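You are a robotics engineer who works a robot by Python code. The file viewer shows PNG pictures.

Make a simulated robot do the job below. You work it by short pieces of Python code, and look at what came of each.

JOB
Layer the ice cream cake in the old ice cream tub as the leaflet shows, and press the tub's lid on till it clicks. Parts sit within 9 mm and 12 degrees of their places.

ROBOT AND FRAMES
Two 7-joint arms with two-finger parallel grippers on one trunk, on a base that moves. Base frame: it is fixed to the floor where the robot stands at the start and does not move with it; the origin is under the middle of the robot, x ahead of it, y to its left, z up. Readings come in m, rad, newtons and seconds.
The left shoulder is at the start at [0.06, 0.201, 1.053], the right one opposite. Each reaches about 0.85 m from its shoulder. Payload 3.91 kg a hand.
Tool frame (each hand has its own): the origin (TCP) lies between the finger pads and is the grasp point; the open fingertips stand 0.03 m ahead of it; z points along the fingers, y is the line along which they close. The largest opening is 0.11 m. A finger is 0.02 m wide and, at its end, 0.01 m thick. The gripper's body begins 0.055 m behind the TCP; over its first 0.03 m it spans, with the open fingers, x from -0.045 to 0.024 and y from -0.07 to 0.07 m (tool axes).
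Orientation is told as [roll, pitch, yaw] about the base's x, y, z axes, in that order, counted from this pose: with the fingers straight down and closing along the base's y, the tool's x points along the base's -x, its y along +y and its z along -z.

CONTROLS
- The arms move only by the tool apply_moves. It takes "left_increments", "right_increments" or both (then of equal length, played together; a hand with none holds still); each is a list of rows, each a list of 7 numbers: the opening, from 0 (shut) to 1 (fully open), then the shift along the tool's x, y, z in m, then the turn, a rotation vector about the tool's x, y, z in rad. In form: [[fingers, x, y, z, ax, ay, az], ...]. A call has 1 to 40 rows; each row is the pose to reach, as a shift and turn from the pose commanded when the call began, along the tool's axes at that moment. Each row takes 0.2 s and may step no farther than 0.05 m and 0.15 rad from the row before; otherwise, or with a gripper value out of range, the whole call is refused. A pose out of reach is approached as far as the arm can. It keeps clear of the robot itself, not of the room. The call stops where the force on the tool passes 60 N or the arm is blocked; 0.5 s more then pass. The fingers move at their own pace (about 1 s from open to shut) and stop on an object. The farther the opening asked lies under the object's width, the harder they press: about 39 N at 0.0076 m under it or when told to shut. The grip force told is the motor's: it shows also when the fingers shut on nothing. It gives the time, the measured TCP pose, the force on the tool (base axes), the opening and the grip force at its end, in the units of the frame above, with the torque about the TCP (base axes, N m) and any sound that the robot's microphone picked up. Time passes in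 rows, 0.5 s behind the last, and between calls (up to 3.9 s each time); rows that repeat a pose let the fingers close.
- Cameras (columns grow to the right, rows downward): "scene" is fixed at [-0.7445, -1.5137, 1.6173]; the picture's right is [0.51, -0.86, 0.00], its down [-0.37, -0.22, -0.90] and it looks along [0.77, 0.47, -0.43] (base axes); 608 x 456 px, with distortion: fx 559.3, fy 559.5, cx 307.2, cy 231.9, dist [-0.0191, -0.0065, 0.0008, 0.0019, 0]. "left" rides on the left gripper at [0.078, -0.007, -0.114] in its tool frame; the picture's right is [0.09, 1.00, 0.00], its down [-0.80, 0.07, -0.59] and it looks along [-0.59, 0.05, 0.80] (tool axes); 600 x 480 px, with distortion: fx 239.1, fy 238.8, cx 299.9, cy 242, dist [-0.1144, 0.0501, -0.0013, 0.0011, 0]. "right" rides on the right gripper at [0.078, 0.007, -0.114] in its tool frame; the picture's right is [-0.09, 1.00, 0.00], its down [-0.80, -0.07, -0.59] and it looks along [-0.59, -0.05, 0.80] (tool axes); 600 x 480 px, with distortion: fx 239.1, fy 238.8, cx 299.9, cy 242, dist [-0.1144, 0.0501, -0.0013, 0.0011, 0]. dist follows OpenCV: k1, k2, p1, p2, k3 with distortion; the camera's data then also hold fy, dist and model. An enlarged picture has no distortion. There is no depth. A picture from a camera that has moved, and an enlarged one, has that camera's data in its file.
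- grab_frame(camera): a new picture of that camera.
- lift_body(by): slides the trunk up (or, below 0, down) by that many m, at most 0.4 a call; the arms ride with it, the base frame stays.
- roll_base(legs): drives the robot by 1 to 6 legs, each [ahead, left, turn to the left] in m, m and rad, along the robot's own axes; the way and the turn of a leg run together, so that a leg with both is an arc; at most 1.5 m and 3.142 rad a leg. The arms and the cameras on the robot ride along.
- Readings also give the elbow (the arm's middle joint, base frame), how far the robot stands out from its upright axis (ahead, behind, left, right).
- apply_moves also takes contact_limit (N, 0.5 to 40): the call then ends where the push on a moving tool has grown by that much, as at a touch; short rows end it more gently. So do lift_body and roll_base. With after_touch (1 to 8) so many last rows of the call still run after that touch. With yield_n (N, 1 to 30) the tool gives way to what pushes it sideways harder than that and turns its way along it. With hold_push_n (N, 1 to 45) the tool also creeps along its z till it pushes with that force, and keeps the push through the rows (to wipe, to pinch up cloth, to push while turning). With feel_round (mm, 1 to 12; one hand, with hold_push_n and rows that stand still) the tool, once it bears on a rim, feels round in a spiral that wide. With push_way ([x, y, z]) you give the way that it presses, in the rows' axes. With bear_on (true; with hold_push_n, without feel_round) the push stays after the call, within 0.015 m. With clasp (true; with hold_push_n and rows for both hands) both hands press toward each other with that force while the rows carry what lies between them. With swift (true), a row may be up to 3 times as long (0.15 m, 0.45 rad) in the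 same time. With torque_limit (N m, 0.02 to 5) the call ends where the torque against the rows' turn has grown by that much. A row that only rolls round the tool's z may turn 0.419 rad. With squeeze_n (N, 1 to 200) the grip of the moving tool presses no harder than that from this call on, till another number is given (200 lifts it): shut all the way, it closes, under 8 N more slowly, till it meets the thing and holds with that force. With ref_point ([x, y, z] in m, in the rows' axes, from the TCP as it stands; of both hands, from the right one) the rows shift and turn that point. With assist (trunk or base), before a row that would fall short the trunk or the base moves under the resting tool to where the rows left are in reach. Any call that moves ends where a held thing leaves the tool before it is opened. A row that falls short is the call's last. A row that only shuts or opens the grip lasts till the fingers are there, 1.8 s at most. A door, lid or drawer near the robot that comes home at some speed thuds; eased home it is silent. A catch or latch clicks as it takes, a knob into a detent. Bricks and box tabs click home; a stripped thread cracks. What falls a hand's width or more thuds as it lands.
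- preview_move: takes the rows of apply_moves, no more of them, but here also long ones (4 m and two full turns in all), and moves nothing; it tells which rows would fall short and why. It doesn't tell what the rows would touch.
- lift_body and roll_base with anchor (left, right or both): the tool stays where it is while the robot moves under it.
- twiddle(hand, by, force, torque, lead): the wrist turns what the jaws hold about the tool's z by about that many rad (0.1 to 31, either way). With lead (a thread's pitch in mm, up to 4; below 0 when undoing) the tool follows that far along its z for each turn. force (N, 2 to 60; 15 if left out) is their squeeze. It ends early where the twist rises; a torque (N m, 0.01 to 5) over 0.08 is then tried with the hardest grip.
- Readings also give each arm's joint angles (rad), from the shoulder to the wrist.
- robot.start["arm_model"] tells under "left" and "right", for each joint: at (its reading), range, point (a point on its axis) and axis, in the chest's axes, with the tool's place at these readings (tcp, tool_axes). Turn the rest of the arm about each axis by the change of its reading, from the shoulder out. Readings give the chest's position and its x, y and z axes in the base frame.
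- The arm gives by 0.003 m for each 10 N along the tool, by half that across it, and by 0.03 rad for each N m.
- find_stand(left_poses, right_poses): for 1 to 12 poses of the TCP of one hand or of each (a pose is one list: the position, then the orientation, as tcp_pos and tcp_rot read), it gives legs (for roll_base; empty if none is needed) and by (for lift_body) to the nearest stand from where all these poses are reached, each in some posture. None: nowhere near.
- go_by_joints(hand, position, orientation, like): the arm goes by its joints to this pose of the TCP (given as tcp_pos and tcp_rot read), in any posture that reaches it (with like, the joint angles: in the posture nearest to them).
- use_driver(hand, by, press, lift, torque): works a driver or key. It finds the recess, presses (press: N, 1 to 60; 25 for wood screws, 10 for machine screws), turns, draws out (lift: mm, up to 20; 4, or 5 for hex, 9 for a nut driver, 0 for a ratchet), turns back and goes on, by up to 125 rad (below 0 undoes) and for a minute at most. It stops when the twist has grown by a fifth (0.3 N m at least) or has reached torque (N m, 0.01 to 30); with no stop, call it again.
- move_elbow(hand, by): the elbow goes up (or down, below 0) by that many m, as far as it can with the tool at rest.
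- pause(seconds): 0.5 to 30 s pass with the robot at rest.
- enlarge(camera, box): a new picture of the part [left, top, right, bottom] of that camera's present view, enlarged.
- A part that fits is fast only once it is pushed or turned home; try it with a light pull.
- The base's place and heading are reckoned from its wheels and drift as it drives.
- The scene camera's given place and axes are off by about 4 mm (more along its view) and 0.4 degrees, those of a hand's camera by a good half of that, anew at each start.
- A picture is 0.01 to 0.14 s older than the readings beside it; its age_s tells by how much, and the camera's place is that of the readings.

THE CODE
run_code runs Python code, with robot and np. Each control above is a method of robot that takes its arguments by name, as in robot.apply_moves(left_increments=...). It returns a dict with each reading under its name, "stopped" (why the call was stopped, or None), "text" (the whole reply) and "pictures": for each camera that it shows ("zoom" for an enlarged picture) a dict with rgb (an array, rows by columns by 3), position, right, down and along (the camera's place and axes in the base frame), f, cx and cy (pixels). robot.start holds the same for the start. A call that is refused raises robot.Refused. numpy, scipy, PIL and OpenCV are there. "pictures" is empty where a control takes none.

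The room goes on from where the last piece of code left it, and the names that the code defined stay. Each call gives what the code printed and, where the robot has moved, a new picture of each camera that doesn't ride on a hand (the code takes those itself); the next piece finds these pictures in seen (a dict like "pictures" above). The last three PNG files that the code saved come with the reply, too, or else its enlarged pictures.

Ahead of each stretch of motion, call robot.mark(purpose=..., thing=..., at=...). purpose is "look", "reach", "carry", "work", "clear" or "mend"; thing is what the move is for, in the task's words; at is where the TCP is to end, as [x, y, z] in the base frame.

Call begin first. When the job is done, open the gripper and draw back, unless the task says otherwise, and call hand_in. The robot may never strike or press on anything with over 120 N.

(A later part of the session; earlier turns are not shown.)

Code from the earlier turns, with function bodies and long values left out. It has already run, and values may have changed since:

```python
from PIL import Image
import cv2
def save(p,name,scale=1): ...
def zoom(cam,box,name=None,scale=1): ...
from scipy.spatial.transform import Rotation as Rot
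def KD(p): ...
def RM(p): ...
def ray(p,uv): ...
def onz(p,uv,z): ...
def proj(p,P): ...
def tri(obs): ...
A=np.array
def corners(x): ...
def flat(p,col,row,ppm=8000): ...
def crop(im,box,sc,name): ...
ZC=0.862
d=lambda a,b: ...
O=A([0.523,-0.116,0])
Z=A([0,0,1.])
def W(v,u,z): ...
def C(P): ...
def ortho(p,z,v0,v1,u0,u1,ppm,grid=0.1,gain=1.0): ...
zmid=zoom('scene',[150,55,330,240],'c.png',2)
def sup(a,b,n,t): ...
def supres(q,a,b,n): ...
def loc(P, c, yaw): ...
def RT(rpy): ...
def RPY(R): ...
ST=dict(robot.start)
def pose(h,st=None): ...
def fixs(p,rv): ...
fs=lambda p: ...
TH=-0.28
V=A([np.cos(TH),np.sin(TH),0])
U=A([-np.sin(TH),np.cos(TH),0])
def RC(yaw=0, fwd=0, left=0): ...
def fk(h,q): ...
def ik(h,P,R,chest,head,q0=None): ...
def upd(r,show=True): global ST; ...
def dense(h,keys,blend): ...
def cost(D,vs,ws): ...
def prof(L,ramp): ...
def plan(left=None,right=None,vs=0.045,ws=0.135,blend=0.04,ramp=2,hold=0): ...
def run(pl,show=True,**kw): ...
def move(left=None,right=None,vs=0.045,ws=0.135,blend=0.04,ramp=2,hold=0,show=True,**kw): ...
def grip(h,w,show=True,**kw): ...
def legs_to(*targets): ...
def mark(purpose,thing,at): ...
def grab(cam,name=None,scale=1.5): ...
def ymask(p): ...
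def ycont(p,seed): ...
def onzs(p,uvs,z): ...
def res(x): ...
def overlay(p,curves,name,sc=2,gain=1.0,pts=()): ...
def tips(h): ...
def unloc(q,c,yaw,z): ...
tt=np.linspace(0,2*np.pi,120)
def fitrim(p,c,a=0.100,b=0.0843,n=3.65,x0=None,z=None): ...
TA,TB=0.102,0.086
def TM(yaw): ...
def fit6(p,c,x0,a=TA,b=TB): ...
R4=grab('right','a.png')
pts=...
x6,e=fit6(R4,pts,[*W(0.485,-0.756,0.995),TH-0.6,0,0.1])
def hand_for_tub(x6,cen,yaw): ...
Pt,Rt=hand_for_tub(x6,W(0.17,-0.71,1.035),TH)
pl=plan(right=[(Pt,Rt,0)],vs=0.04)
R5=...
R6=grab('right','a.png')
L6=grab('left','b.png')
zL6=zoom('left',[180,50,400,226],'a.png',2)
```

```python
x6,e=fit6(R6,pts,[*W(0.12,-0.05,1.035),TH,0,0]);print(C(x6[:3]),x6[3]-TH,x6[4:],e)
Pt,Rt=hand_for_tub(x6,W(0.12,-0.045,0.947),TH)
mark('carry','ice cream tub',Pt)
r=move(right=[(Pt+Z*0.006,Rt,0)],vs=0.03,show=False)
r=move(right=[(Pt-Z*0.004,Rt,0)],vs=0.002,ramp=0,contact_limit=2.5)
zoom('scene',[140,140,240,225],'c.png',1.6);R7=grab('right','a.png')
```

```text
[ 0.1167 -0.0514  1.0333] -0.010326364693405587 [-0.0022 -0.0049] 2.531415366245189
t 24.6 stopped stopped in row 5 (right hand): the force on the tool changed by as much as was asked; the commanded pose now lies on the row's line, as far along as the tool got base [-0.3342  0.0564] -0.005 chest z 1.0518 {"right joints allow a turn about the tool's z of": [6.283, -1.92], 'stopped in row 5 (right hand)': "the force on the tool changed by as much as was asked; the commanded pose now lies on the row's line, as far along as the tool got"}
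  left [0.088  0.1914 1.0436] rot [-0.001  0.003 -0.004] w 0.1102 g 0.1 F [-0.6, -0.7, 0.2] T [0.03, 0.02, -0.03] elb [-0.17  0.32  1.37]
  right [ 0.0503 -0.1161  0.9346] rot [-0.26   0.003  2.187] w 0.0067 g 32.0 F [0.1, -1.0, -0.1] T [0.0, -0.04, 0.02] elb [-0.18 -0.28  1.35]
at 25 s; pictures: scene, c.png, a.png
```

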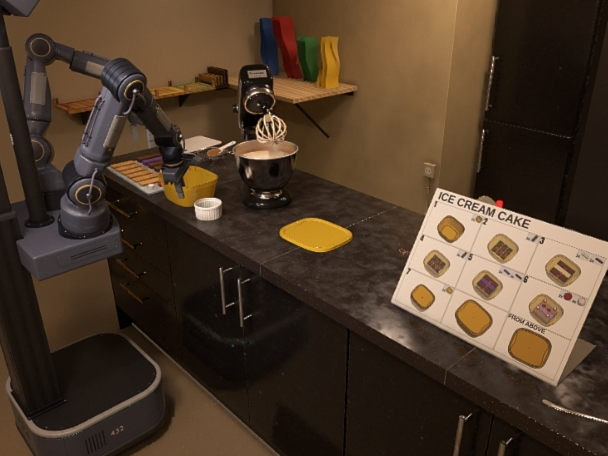

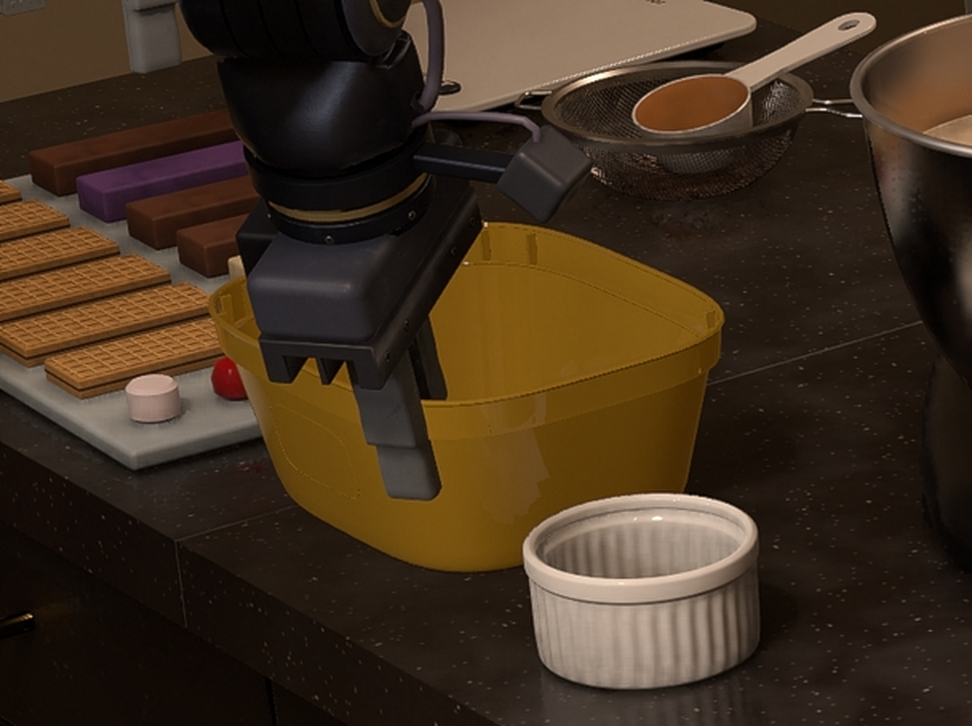

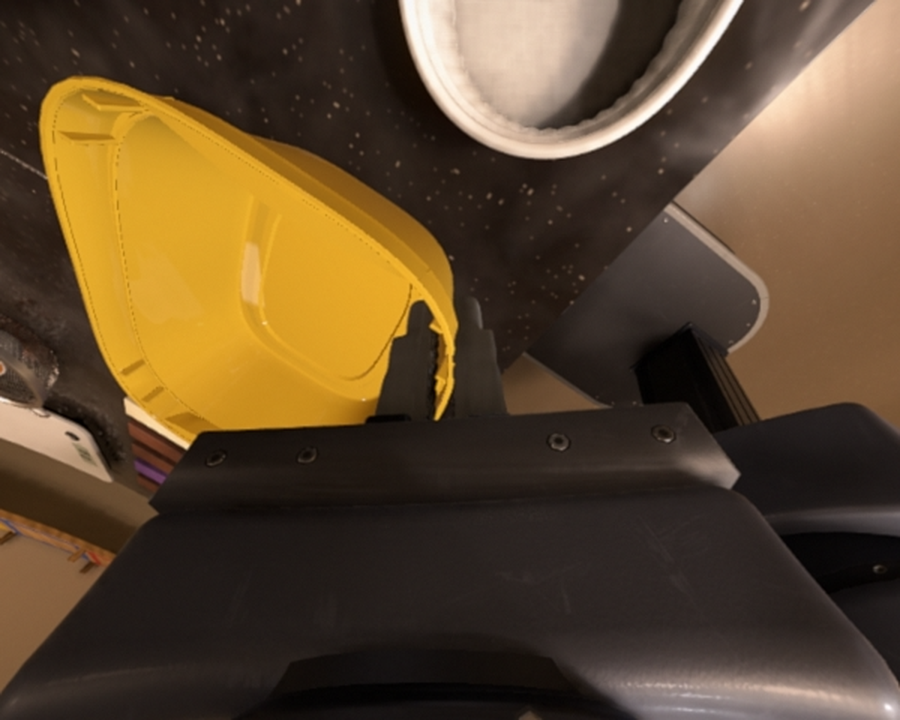

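```python
X,e=tri([(R5,A([25,592])/1.5),(fs(zmid),A([763,385])/2)]);print('whisk',C(X),e)
TY=-0.047
w1=onzs(zL6,A([(468,291),(638,315),(589,768),(454,751)])/2,ZC+0.014);print(C(w1),C(w1.mean(0)))
p,R=pose('right')
PARK=W(0.04,-0.29,1.14)
if C(X)[0]>0.19:
    mark('clear','ice cream tub',PARK)
    r=grip('right',0.026,show=False)
    up=p-R[:,2]*0.075
    r=move(right=[(up,None,0.026),(PARK,RC(0),0.026)],left=[(A([*w1.mean(0)[:2],0.96]),RC(TY),0.043)],blend=0.02)
    R8=grab('right','a.png');L8=grab('left');zL8=zoom('left',[200,120,400,280],'b.png',2)
```

```text
whisk [ 0.3069 -0.2866  1.1095] [0.0021, 0.0021]
[[0.0392 0.1506 0.876 ]
 [0.0405 0.1845 0.876 ]
 [0.1381 0.1795 0.876 ]
 [0.1363 0.1462 0.876 ]] [0.0885 0.1652 0.876 ]
t 30.5 stopped None base [-0.3342  0.0564] -0.005 chest z 1.0518 {"left joints allow a turn about the tool's z of": [4.014, -3.665], "right joints allow a turn about the tool's z of": [2.967, -2.793]}
  left [0.0892 0.1654 0.9613] rot [-0.004 -0.003 -0.049] w 0.0438 g 0.0 F [-0.1, 0.2, -0.2] T [-0.01, 0.03, 0.01] elb [-0.13  0.3   1.35]
  right [ 0.0412 -0.2902  1.1404] rot [-0.004  0.005 -0.002] w 0.0257 g 0.0 F [-0.7, -0.6, 0.4] T [0.01, 0.03, 0.05] elb [-0.27 -0.26  1.37]
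at 31 s; pictures: scene, a.png, b.png
```

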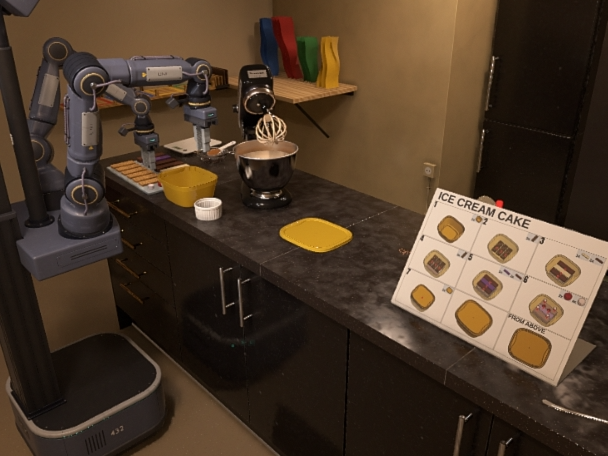

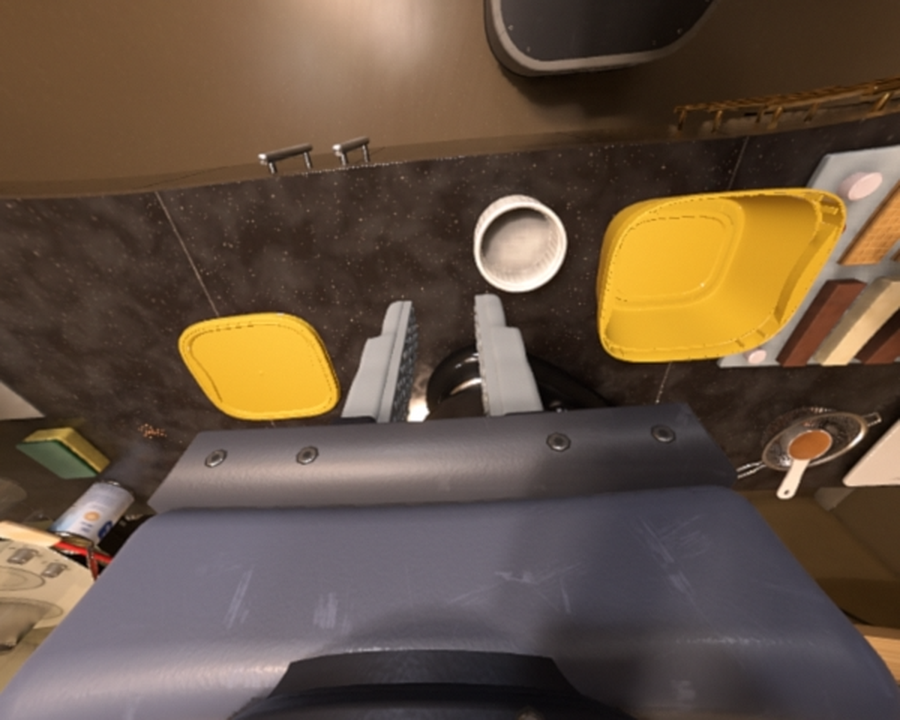

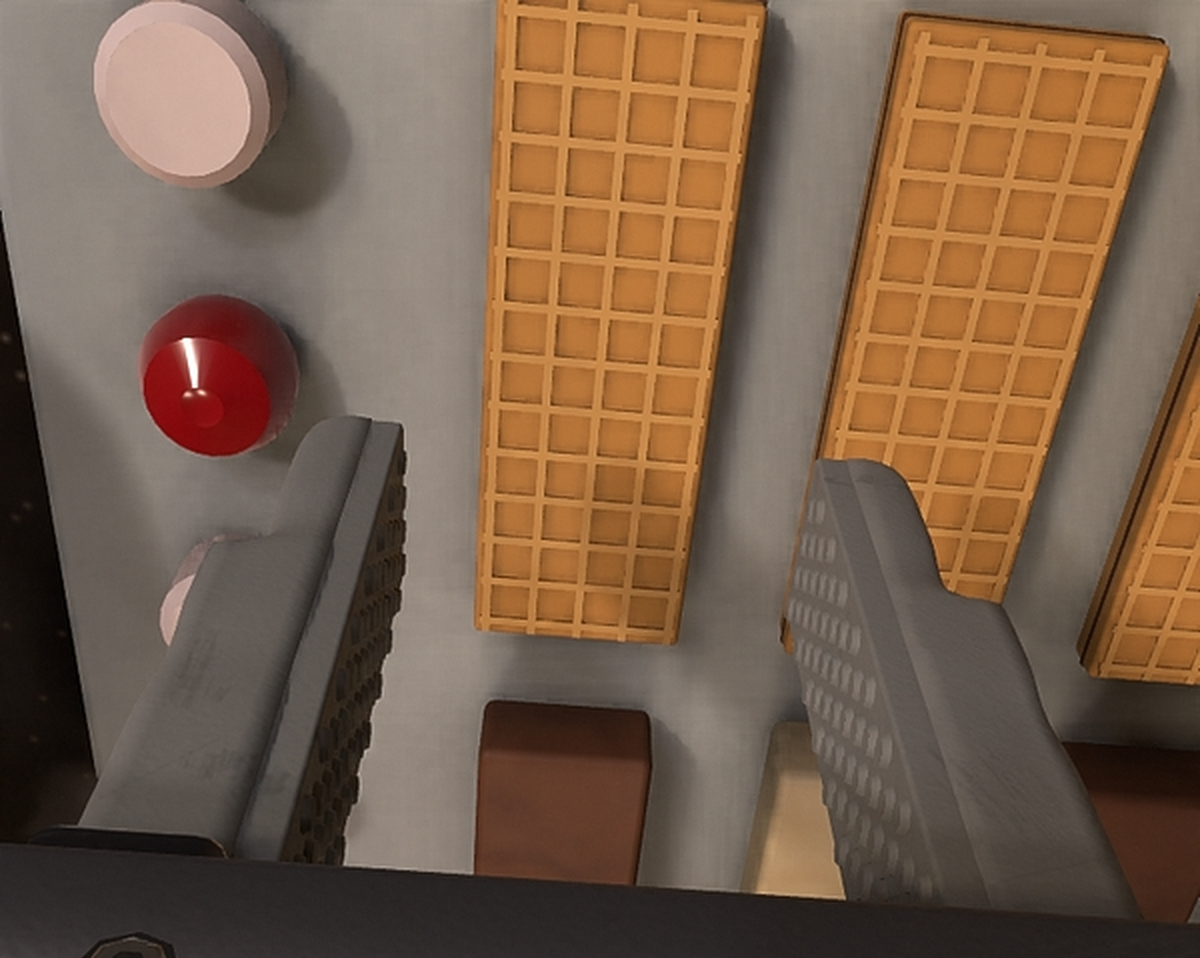

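```python
for a,b in [((589,768),(675,645)),((454,751),(475,630)),((893,353),(1168,46)),((729,331),(905,22)),((876,803),(1092,676)),((266,574),(202,409))]:
    X,e=tri([(zL6,A(a)/2),(zL8,A(b)/2)]);print(C(X),e,C(onz(zL6,A(a)/2,0.876)),C(onz(zL8,A(b)/2,0.876)))
p,R=pose('left')
def tooly(cam,uv,y,h='left'):
    p,R=pose(h);o,d_=ray(cam,uv);o=R.T@(o-p);d_=R.T@d_;return o+d_*(y-o[1])/d_[1]
def toolz(cam,uv,z,h='left'):
    p,R=pose(h);o,d_=ray(cam,uv);o=R.T@(o-p);d_=R.T@d_;return o+d_*(z-o[2])/d_[2]
print('cam in tool',R.T@(zL8['position']-p),RM(zL8)@R)
print([toolz(zL8,A(u)/2,0.03) for u in [(402,424),(405,575),(817,460),(786,610),(320,422),(893,466)]])
overlay(zL8,tips('left'),'a.png')
zR8=zoom('right',[385,105,585,265])
c8=ycont(zR8,(250,200));x,e=fitrim(zR8,c8,TA,TB,x0=[*W(0.12,-0.045,0)[:2],TH,0.947]);print(x,C([*x[:2],0]),e)
overlay(zR8,[unloc(sup(TA,TB,3.65,tt),x,x[2],x[3]),unloc(sup(0.0594,0.0467,3.9,tt),x,x[2],0.868)],'b.png');TUBR=x.copy()
save(L8,'c.png',1.5)
```

```text
[0.135  0.1798 0.8828] [0.0001, 0.0001] [0.1381 0.1795 0.876 ] [0.1392 0.1805 0.876 ]
[0.1338 0.1469 0.8819] [0.0002, 0.0002] [0.1363 0.1462 0.876 ] [0.1376 0.1462 0.876 ]
[0.0421 0.2352 0.8841] [0.0001, 0.0001] [0.0429 0.2367 0.876 ] [0.0435 0.2382 0.876 ]
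[0.0415 0.2027 0.8791] [0.0, 0.0] [0.0418 0.2029 0.876 ] [0.042  0.2034 0.876 ]
[0.1387 0.2507 0.8819] [0.0001, 0.0001] [0.1415 0.2521 0.876 ] [0.1426 0.2535 0.876 ]
[0.0936 0.1087 0.8891] [0.0001, 0.0001] [0.0975 0.1048 0.876 ] [0.0994 0.105  0.876 ]
cam in tool [ 0.0773 -0.0064 -0.1133] [[ 0.0887  0.9961 -0.0008]
 [-0.8013  0.0709 -0.594 ]
 [-0.5916  0.0533  0.8045]]
[array([ 0.0125, -0.0226,  0.03  ]), array([-0.0068, -0.0222,  0.03  ]), array([0.0123, 0.0241, 0.03  ]), array([-0.0076,  0.0239,  0.03  ]), array([ 0.0119, -0.0317,  0.03  ]), array([0.0123, 0.0328, 0.03  ])]
[ 0.6247 -0.1961 -0.2967  0.9467] [ 0.1199 -0.0489  0.    ] 0.48084266742499926
at 31 s; pictures: a.png, b.png, c.png
```

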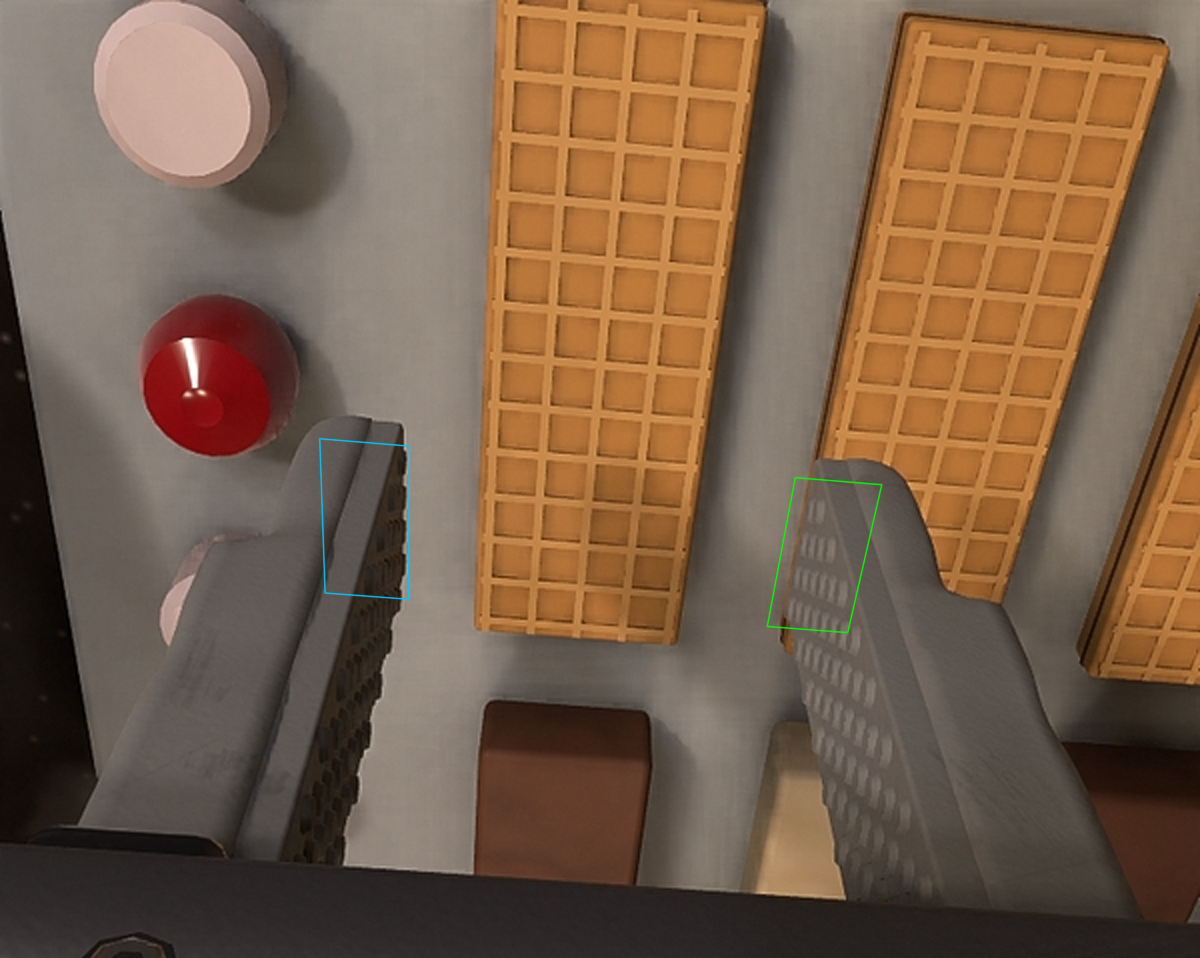

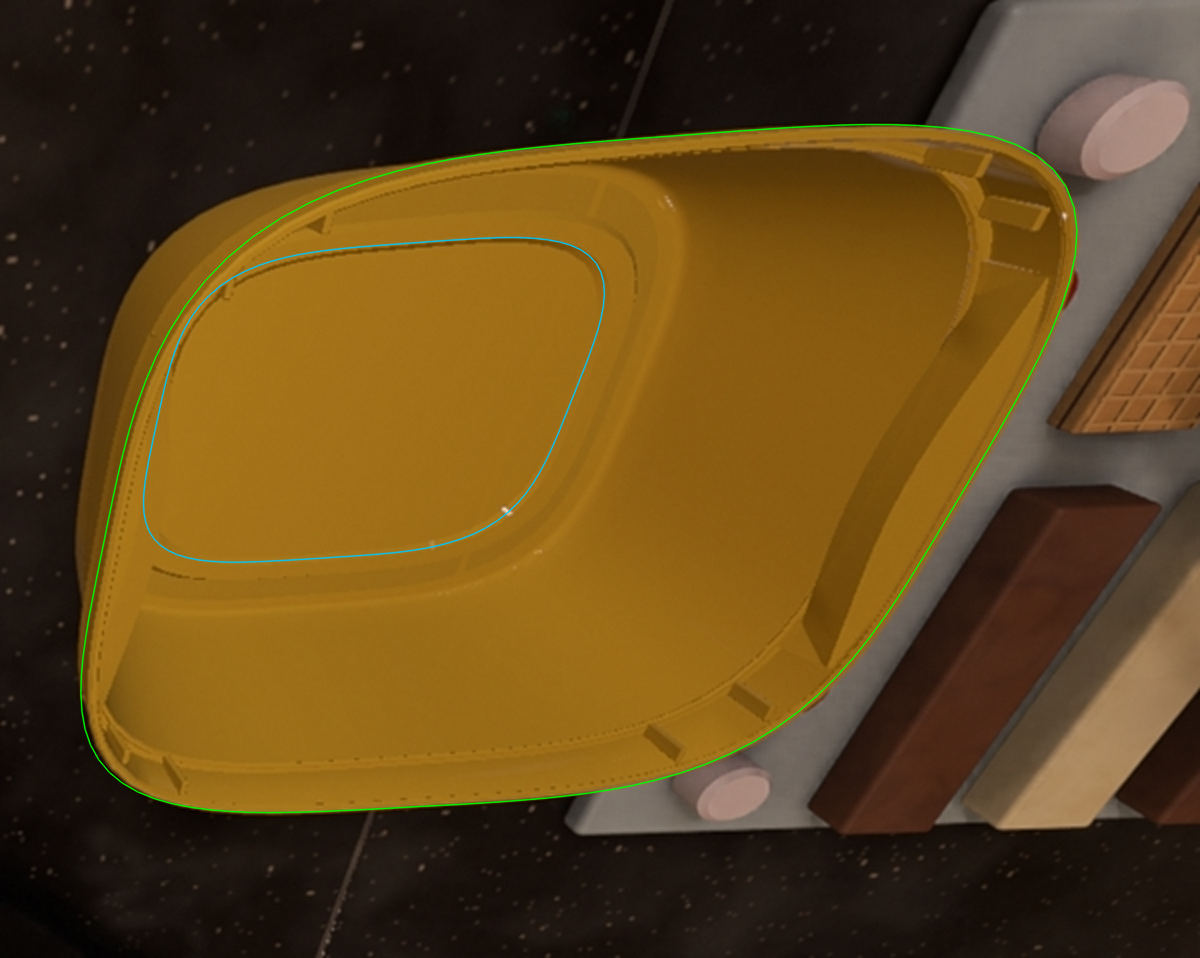

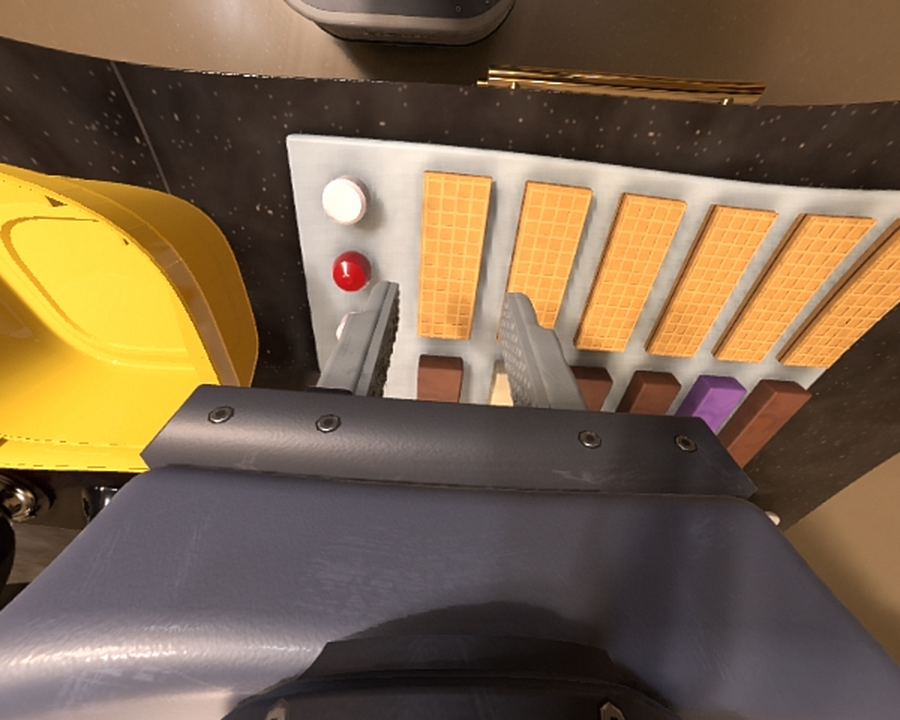

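```python
CAMOFF={'left':A([-0.0026,-0.0008,0.]),'right':A([0.002,0.001,0.])}
MT={'left':RM(zL8)@pose('left')[1],'right':RM(zR8)@pose('right')[1]}
def fc(p,h='left'):
    q=dict(p);R=RM(p).T@MT[h];q['position']=A(p['position'])+R@CAMOFF[h];return q
X,e=tri([(fc(zL6),A([454,751])/2),(fc(zL8),A([475,630])/2),(fc(zR8,'right'),A([1073,432])/2)]);print('wafer top',C(X),e)
X,e=tri([(fc(zL6),A([255,358])/2),(fc(zL8),A([175,97])/2),(fc(zR8,'right'),A([1143,131])/2)]);print('mallow top',C(X),e)
X,e=tri([(fc(zL6),A([455,843])/2),(fc(zL8),A([479,751])/2),(fc(zR8,'right'),A([1058,507])/2)]);print('bar top',C(X),e)
X,e=tri([(fc(zL6),A([461,814])/2),(fc(zL8),A([485,700])/2),(fc(zR8,'right'),A([1012,490])/2)]);print('bar bottom',C(X),e)
w1=onzs(fc(zL6),A([(468,291),(638,315),(589,768),(454,751)])/2,0.879);print(C(w1),C(w1.mean(0)))
w1b=onzs(fc(L8),A([(425,171),(492,177),(470,339),(419,336)])/1.5,0.879);print(C(w1b),C(w1b.mean(0)))
c=(w1.mean(0)+w1b.mean(0))/2
def at(c,z): return A([c[0],c[1],z])
mark('reach','wafer',at(c,0.901))
r=move(left=[(at(c,0.908),RC(TY),0.041)],vs=0.03)
r=move(left=[(at(c,0.895),RC(TY),0.041)],vs=0.002,ramp=0,contact_limit=2.5)
zoom('left',[200,120,400,280],'a.png',1.5);zoom('scene',[120,160,180,205],'b.png',1.6);
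```

```text
wafer top [0.136  0.1461 0.8823] [0.0003, 0.0003, 0.0002]
mallow top [0.0547 0.1101 0.8893] [0.0005, 0.0, 0.0004]
bar top [0.1561 0.147  0.8894] [0.0008, 0.0003, 0.0006]
bar bottom [0.1561 0.1468 0.8749] [0.0002, 0.0005, 0.0003]
[[0.0415 0.1501 0.879 ]
 [0.0428 0.1837 0.879 ]
 [0.1393 0.1787 0.879 ]
 [0.1376 0.1458 0.879 ]] [0.0903 0.1646 0.879 ]
[[0.0408 0.1504 0.879 ]
 [0.0422 0.1838 0.879 ]
 [0.139  0.1797 0.879 ]
 [0.1381 0.1467 0.879 ]] [0.09   0.1652 0.879 ]
t 31.7 stopped None base [-0.3342  0.0564] -0.005 chest z 1.0518 {"left joints allow a turn about the tool's z of": [4.014, -3.665]}
  left [0.0892 0.1649 0.9088] rot [ 0.004  0.006 -0.048] w 0.0411 g 0.1 F [-0.1, -0.3, 0.8] T [0.02, 0.01, 0.02] elb [-0.09  0.29  1.34]
  right [ 0.0413 -0.2903  1.1404] rot [-0.004  0.005 -0.002] w 0.0257 g 0.1 F [0.0, -0.7, 0.2] T [-0.02, 0.0, 0.01] elb [-0.27 -0.26  1.37]
t 33.4 stopped stopped in row 6 (left hand): the force on the tool changed by as much as was asked; the commanded pose now lies on the row's line, as far along as the tool got base [-0.3342  0.0564] -0.005 chest z 1.0517 {"left joints allow a turn about the tool's z of": [4.014, -3.665], 'stopped in row 6 (left hand)': "the force on the tool changed by as much as was asked; the commanded pose now lies on the row's line, as far along as the tool got"}
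  left [0.0897 0.1648 0.9003] rot [ 0.005 -0.005 -0.047] w 0.0411 g 0.0 F [0.3, 0.3, -0.2] T [0.01, 0.03, 0.01] elb [-0.09  0.28  1.33]
  right [ 0.0413 -0.2902  1.1404] rot [-0.004  0.005 -0.002] w 0.0257 g 0.0 F [-0.2, -0.4, 0.2] T [0.0, 0.0, -0.02] elb [-0.27 -0.26  1.37]
at 33 s; pictures: scene, a.png, b.png
```

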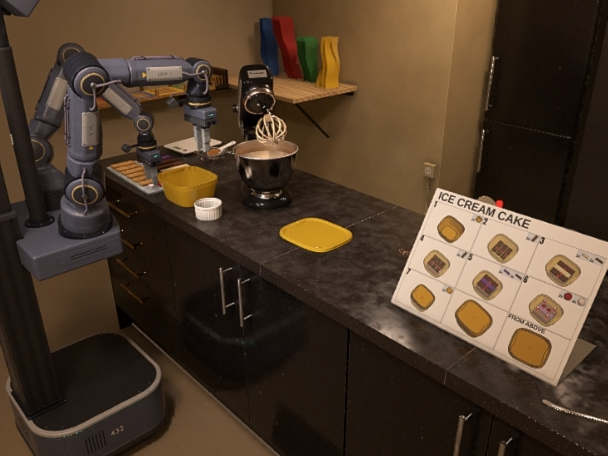

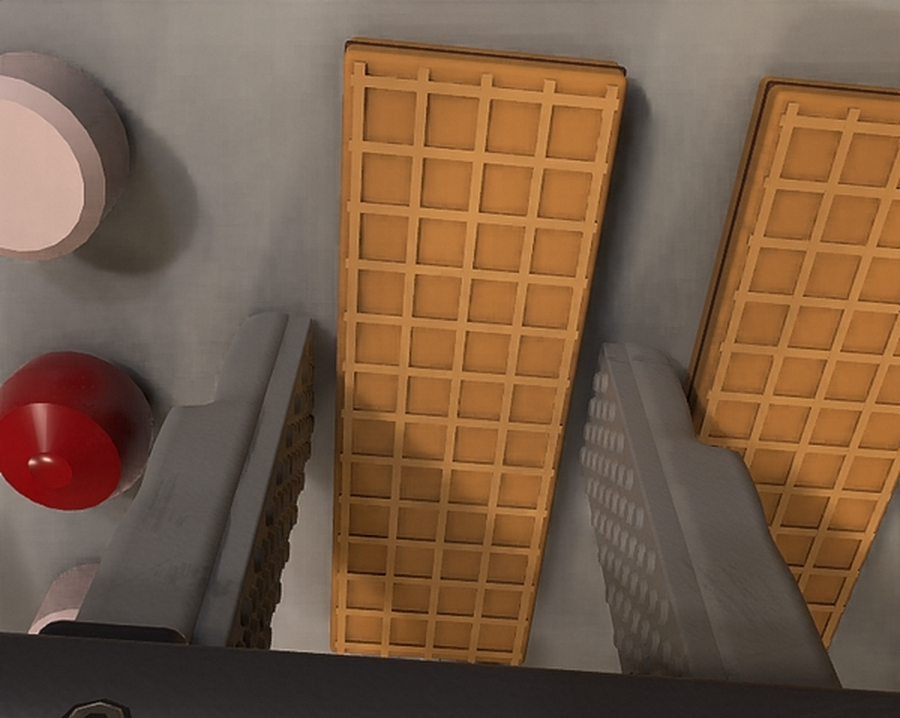

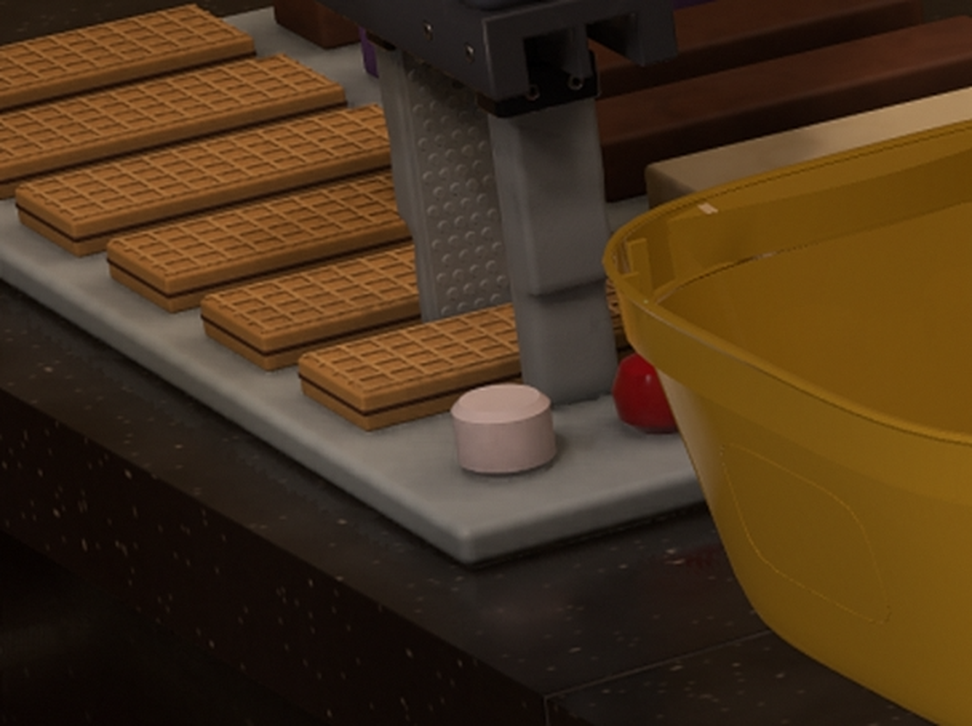

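```python
CAMOFF['left']=A([-0.0040,-0.0006,0.0028]);ZT=0.870
TUB=TUBR.copy()
def T(x,y,z): return unloc([x,y],TUB,TUB[2],z)[0]
def TR(yaw=0): return RC(TUB[2]-TH+yaw)
r=run({'left_increments':[[0.3,0,0,-0.003,0,0,0],[0,0,0,-0.003,0,0,0]]},squeeze_n=9)
print(r['text'][:200])
WP=0.0405
mark('carry','wafer',T(-WP,0,0.899))
if ST['left_width']>0.028:
    r=move(left=[(at(c,1.015),RC(TY),0),(T(-WP,0,1.015),TR(),0)],blend=0.04)
    L9=grab('left','a.png');zL9=zoom('left',[130,20,530,340],'b.png',2)
```

```text
t 34.5 stopped None base [-0.3342  0.0564] -0.005 chest z 1.0518 {"left joints allow a turn about the tool's z of": [4.014, -3.665]}
  left [0.0902 0.165  0.9029] rot [ 0.002 -0.009 -0.046] w 0.0334 g 10.4 F [-0.6, 0.0, -0.5] T [0.0, -0.04, -0.03] elb [-0.09  0.29  1.33]
  right [ 0.0412 -0.2902  1.1404] rot [-0.004  0.005 -0.002] w 0.0257 g 0.1 F [-0.3, 0.1, 0.7] T [-0.01, 0.03, 0.05] elb [-0.27 -0.26  1.37]
t: 34.5
left_tcp_pos: [0.6553, 0.0176, 0.9029]
left_tcp_rot: [0.002, -0.009, -0.326]
left_force: [-0.6, 0.0, -0.5]
left_wrist_torque: [0.0, -0.04, -0.03]
left_width: 0.0334
left_grasp_force: 10.4
left
t 37.7 stopped None base [-0.3342  0.0564] -0.005 chest z 1.0522 {"left joints allow a turn about the tool's z of": [4.189, -2.618]}
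  left [ 0.1194 -0.0903  1.0167] rot [ 0.004  0.003 -0.014] w 0.0332 g 10.6 F [-0.4, 0.1, -0.1] T [-0.01, 0.0, 0.03] elb [-0.07  0.14  1.3 ]
  right [ 0.0412 -0.2907  1.1402] rot [-0.002  0.005 -0.002] w 0.0257 g 0.1 F [-0.7, 0.1, 1.0] T [0.02, 0.0, 0.01] elb [-0.27 -0.26  1.37]
at 38 s; pictures: scene, a.png, b.png
```

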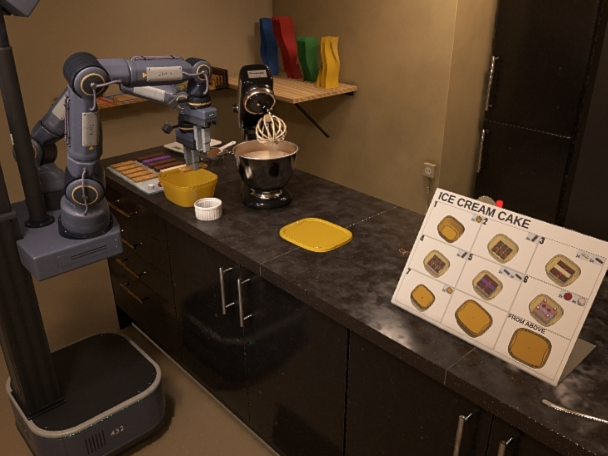

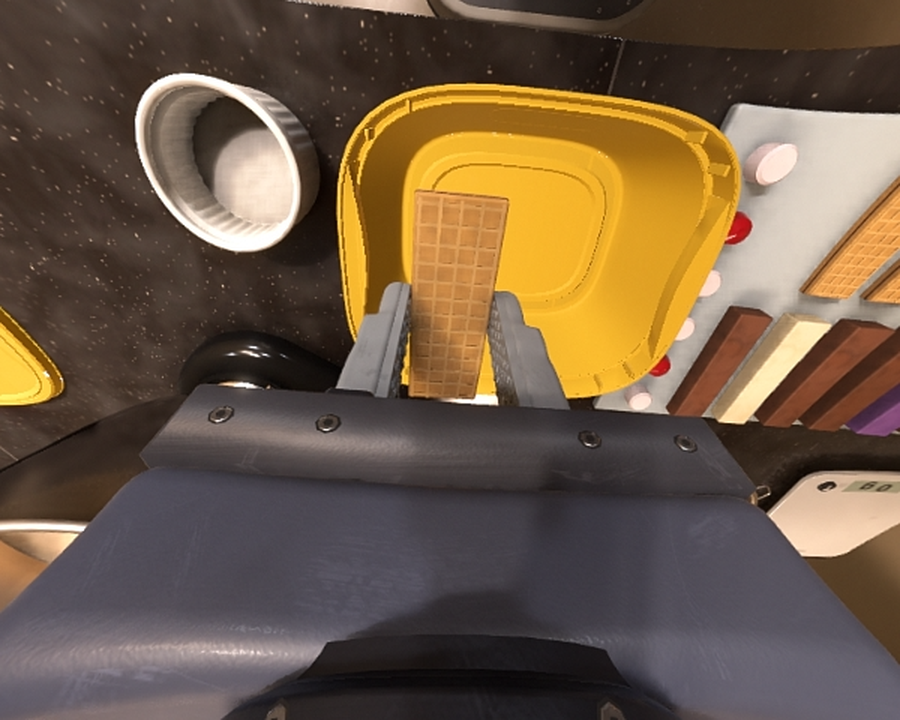

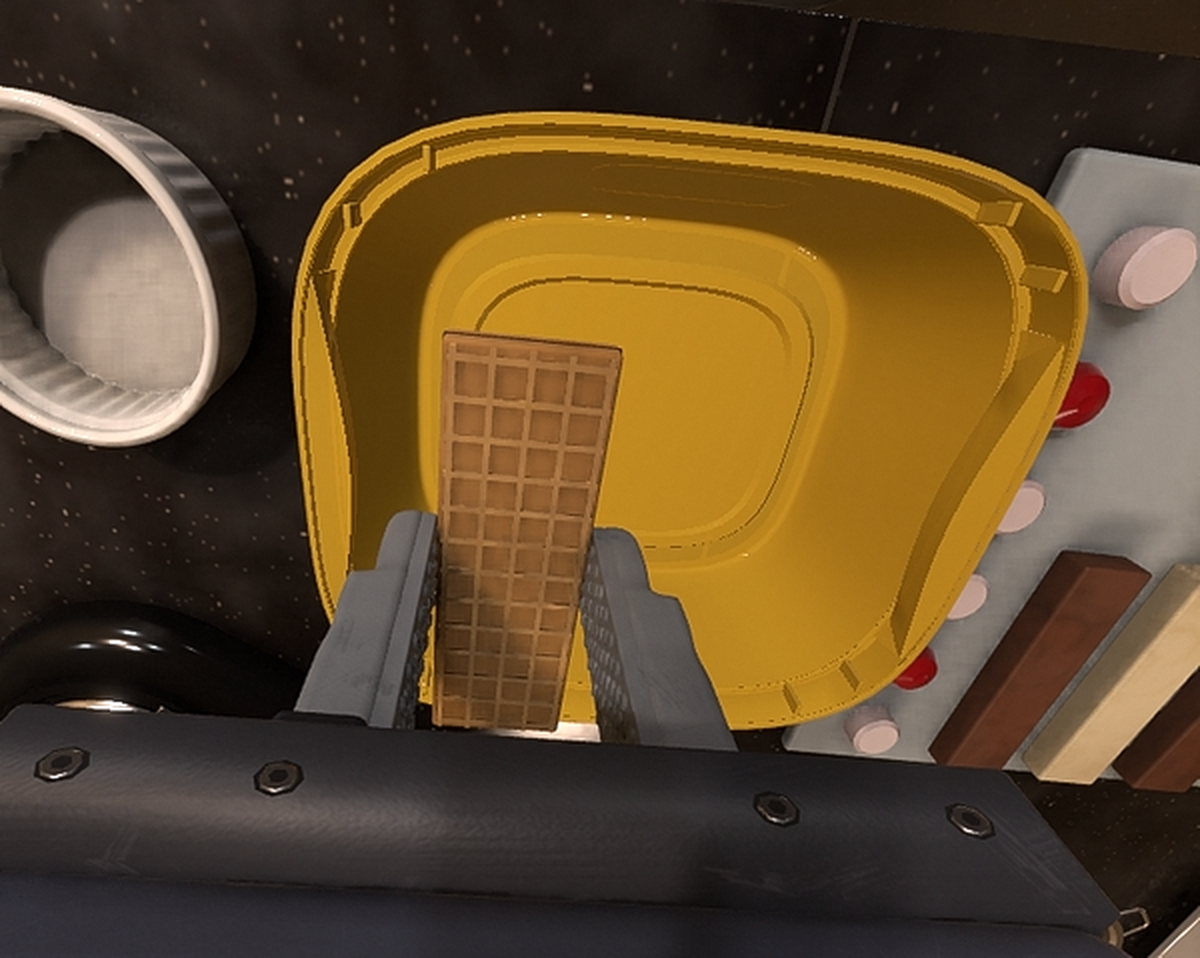

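```python
def yall(p):
    m=cv2.morphologyEx(ymask(p),cv2.MORPH_OPEN,np.ones((3,3),np.uint8));m=cv2.morphologyEx(m,cv2.MORPH_CLOSE,np.ones((5,5),np.uint8))
    cs,_=cv2.findContours(m,cv2.RETR_EXTERNAL,cv2.CHAIN_APPROX_NONE);return np.vstack([c[:,0] for c in cs if len(c)>60]).astype(float)
def refit(p,x0,z=None,tol=0.006):
    c=yall(p);H,Wd=p['rgb'].shape[:2];c=c[(c[:,0]>2)&(c[:,0]<Wd-3)&(c[:,1]>2)&(c[:,1]<H-3)];x=A(x0).copy()
    for t_ in (tol,0.002):
        k=np.abs(supres(loc(onzs(p,c,x[3]),x[:2],x[2]),TA,TB,3.65))<t_
        x,e=fitrim(p,c[k],TA,TB,x0=x,z=z)
    return x,e,int(k.sum())
for p in (zL9,L9):
    x,e,n=refit(fc(p),TUB);print(C([*x[:2],0]),x[2]-TH,x[3],e,n)
x,e,n=refit(fc(zL9),TUB)
print('rib',[ (C(tri([(fc(zL9),A(a)/2),(fc(zR8,'right'),A(b)/2)])[0])) for a,b in [((1021,205),(990,154)),((1064,272),(1048,208)),((858,686),(768,710)),((795,709),(681,750))]])
print('seam',C(onz(fc(zL9),A([852,18])/2,0.862)),C(tri([(fc(zL9),A([852,18])/2),(fc(L8),A([111,60])/1.5)])[0]))
q=A([toolz(fc(zL9),A(u)/2,0.0243) for u in [(443,335),(622,350),(555,731),(434,726)]]);print(q,q.mean(0))
overlay(fc(zL9),[unloc(sup(TA,TB,3.65,tt),x,x[2],x[3]),unloc(sup(0.0594,0.0467,3.9,tt),x,x[2],0.866)],'b.png');
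```

```text
[ 0.1221 -0.046   0.    ] -0.005694549094261259 0.9409575025944815 0.20462914813763372 929
[ 0.122  -0.0451  0.    ] 0.003392287809635852 0.9389250021080972 0.30922831655603705 593
rib [array([0.0442, 0.0243, 0.9402]), array([0.0561, 0.0406, 0.9421]), array([0.1739, 0.0282, 0.9549]), array([0.185 , 0.0109, 0.9549])]
seam [0.0054 0.001  0.862 ] [0.0042 0.0021 0.8588]
[[ 0.0466 -0.0156  0.0243]
 [ 0.047   0.0172  0.0243]
 [-0.0476  0.017   0.0243]
 [-0.0486 -0.0153  0.0243]] [-0.0007  0.0008  0.0243]
at 38 s; pictures: b.png
```

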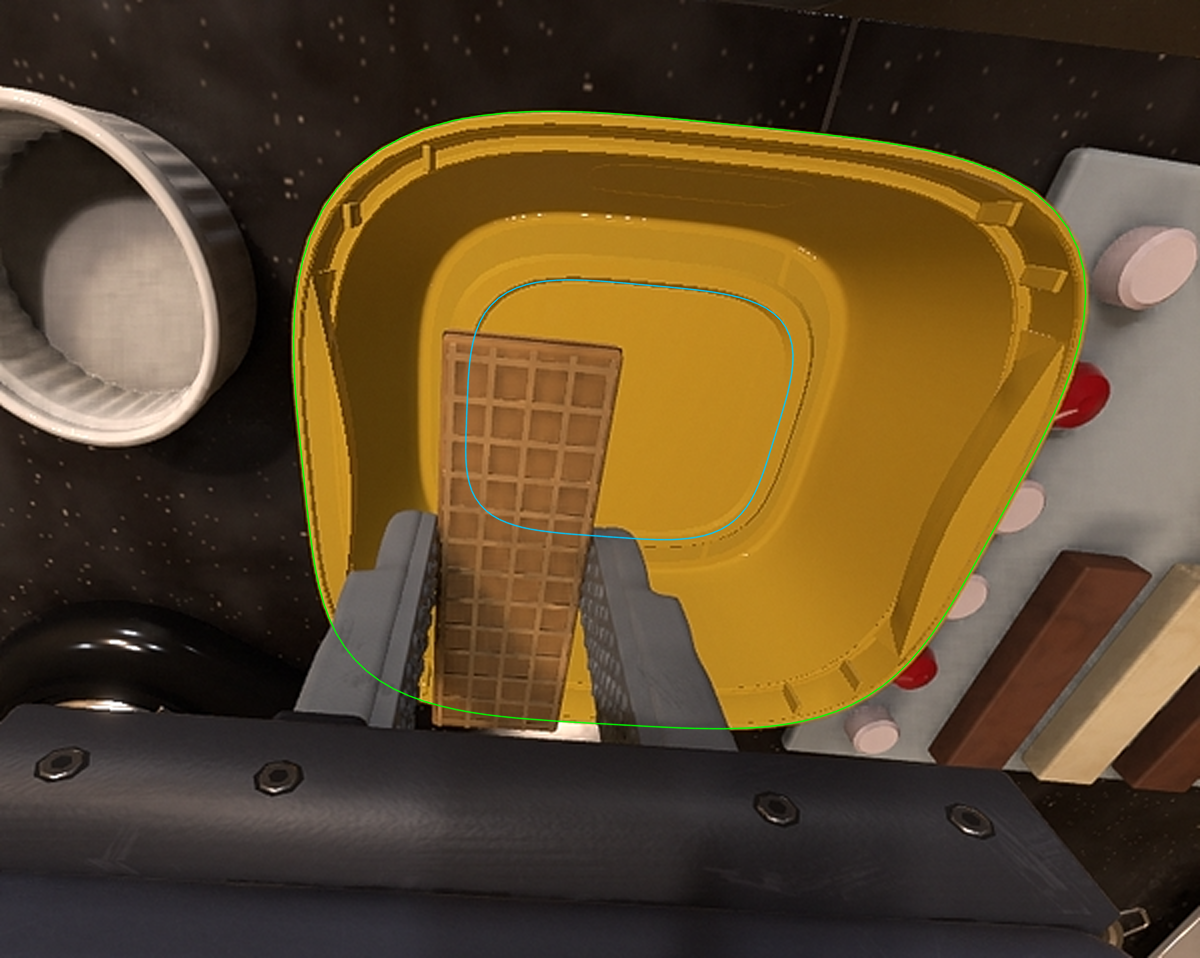

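```python
TUB=A([*W(0.1212,-0.0468,0)[:2],TH-0.008,0.943])
r=move(left=[(T(-WP,0,0.905),TR(),0)],vs=0.035,show=False)
r=move(left=[(T(-WP,0,0.891),TR(),0)],vs=0.002,ramp=0,contact_limit=2.5)
zoom('left',[130,20,530,340],'a.png',1.5);zoom('scene',[140,140,240,215],'b.png',1.6);
```

```text
t 41.3 stopped stopped in row 5 (left hand): the force on the tool changed by as much as was asked; the commanded pose now lies on the row's line, as far along as the tool got base [-0.3342  0.0564] -0.005 chest z 1.0522 {"left joints allow a turn about the tool's z of": [4.363, -2.793], 'stopped in row 5 (left hand)': "the force on the tool changed by as much as was asked; the commanded pose now lies on the row's line, as far along as the tool got"}
  left [ 0.1213 -0.0883  0.8973] rot [ 0.002 -0.001 -0.009] w 0.0332 g 10.9 F [-0.1, -0.4, -0.9] T [-0.01, 0.02, 0.0] elb [-0.05  0.12  1.26]
  right [ 0.0412 -0.2907  1.1402] rot [-0.002  0.005 -0.002] w 0.0257 g 0.0 F [-0.9, 0.5, 0.2] T [0.01, -0.02, 0.0] elb [-0.27 -0.26  1.37]
at 41 s; pictures: scene, a.png, b.png
```

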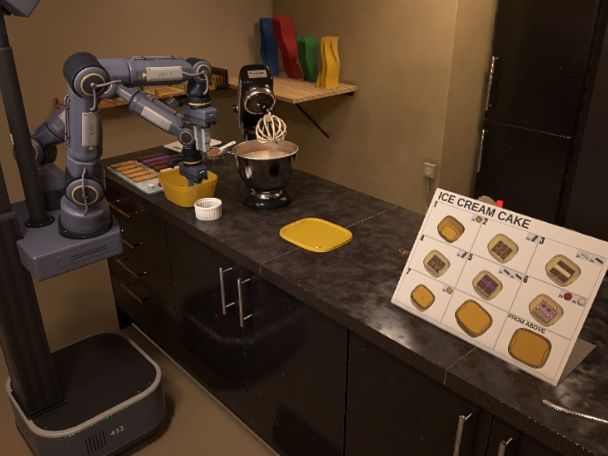

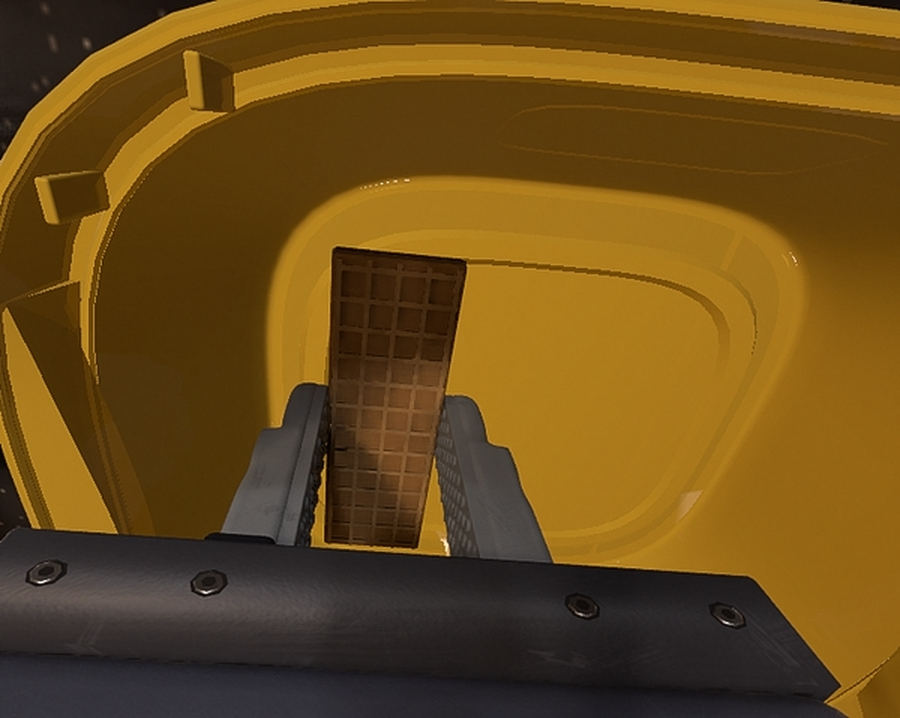

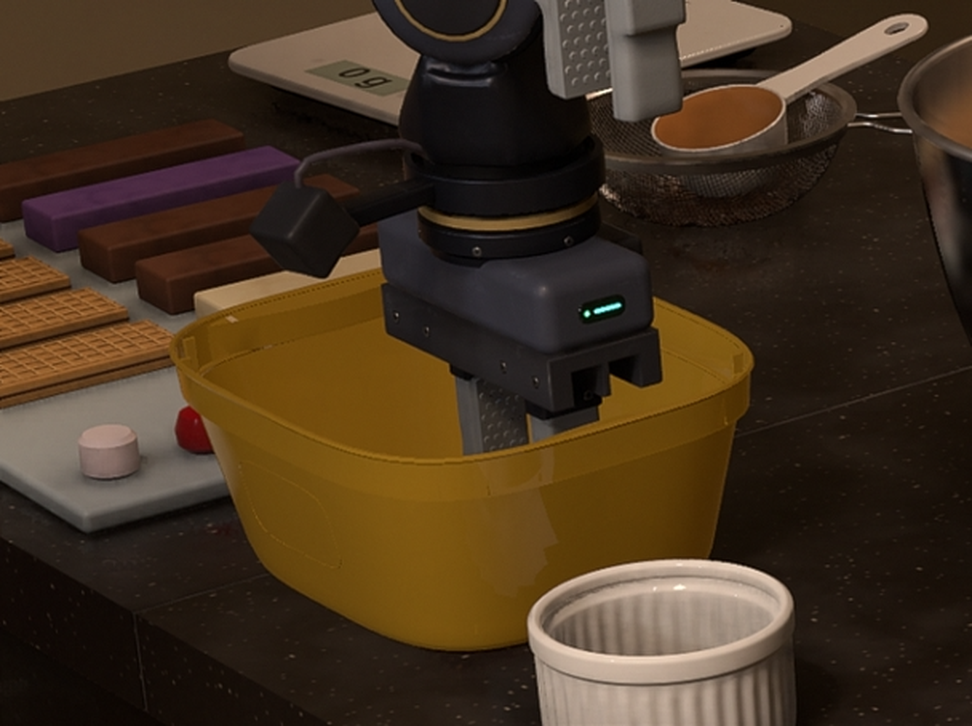

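```python
ZF=0.8645
def cen(p,uv,sc,z):
    P=onzs(fc(p),A(uv)/sc,z);return P
for nm,p,uv,sc,z in [('w1',zL6,[(468,291),(638,315),(589,768),(454,751)],2,0.8785),('w2',zL6,[(729,331),(893,353),(800,794),(667,777)],2,0.8785),('w3',zL6,[(983,368),(1142,391),(1003,818),(876,803)],2,0.8785),('w6',L6,[(738,207),(779,213),(713,321),(683,318)],1.5,0.8785),('w5',L8,[(808,215),(874,220),(762,362),(720,360)],1.5,0.8785),('b1',zL9,[(1084,571),(1149,574),(1003,770),(943,766)],2,0.886)]:
    P=cen(p,uv,sc,z);print(nm,C(P.mean(0)),d(P[0],P[1]),d(P[1],P[2]),np.arctan2(*C(P[2]+P[3]-P[0]-P[1]+O)[[1,0]]))
W1=W(0.0902,0.1645,0)
def TRAY(a,b,z): return unloc([a,b],W1,TH+TY,z)[0]
def rect(c,l,w,yaw): return unloc(A([(-w,-l),(w,-l),(w,l),(-w,l)])/2,c,yaw,c[2])
def circ(c,r_): return c+np.c_[np.cos(tt)*r_,np.sin(tt)*r_,0*tt]
PW=0.0512
WAF=[TRAY(PW*i,0,0.8785) for i in range(6)]
BAR=[TRAY(0.001+0.0525*i,0.1235,0.886) for i in range(6)]
TOP=[TRAY(-0.0565,-0.0325+0.039*i,0.886) for i in range(6)]
def traymodel(): return [rect(c,0.095,0.033,TH+TY) for c in WAF]+[rect(c,0.115,0.029,TH+TY) for c in BAR]+[circ(c,0.009) for c in TOP]
overlay(fc(L6),traymodel(),'a.png',2.4);overlay(fc(zL9),traymodel(),'b.png');overlay(fc(L8),traymodel(),'c.png',2.4);
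```

```text
w1 [0.0911 0.1649 0.8785] 0.0333 0.0958 -0.047739439886009635
w2 [0.0936 0.2166 0.8785] 0.0331 0.096 -0.04132707919421907
w3 [0.096  0.2683 0.8785] 0.0332 0.0957 -0.039937465425861386
w6 [0.1039 0.4243 0.8785] 0.0341 0.0953 -0.002789148551895621
w5 [0.1008 0.3725 0.8785] 0.0347 0.0945 -0.004626417207737998
b1 [0.2169 0.1588 0.886 ] 0.0273 0.1127 -0.039500782434932706
at 41 s; pictures: a.png, b.png, c.png
```

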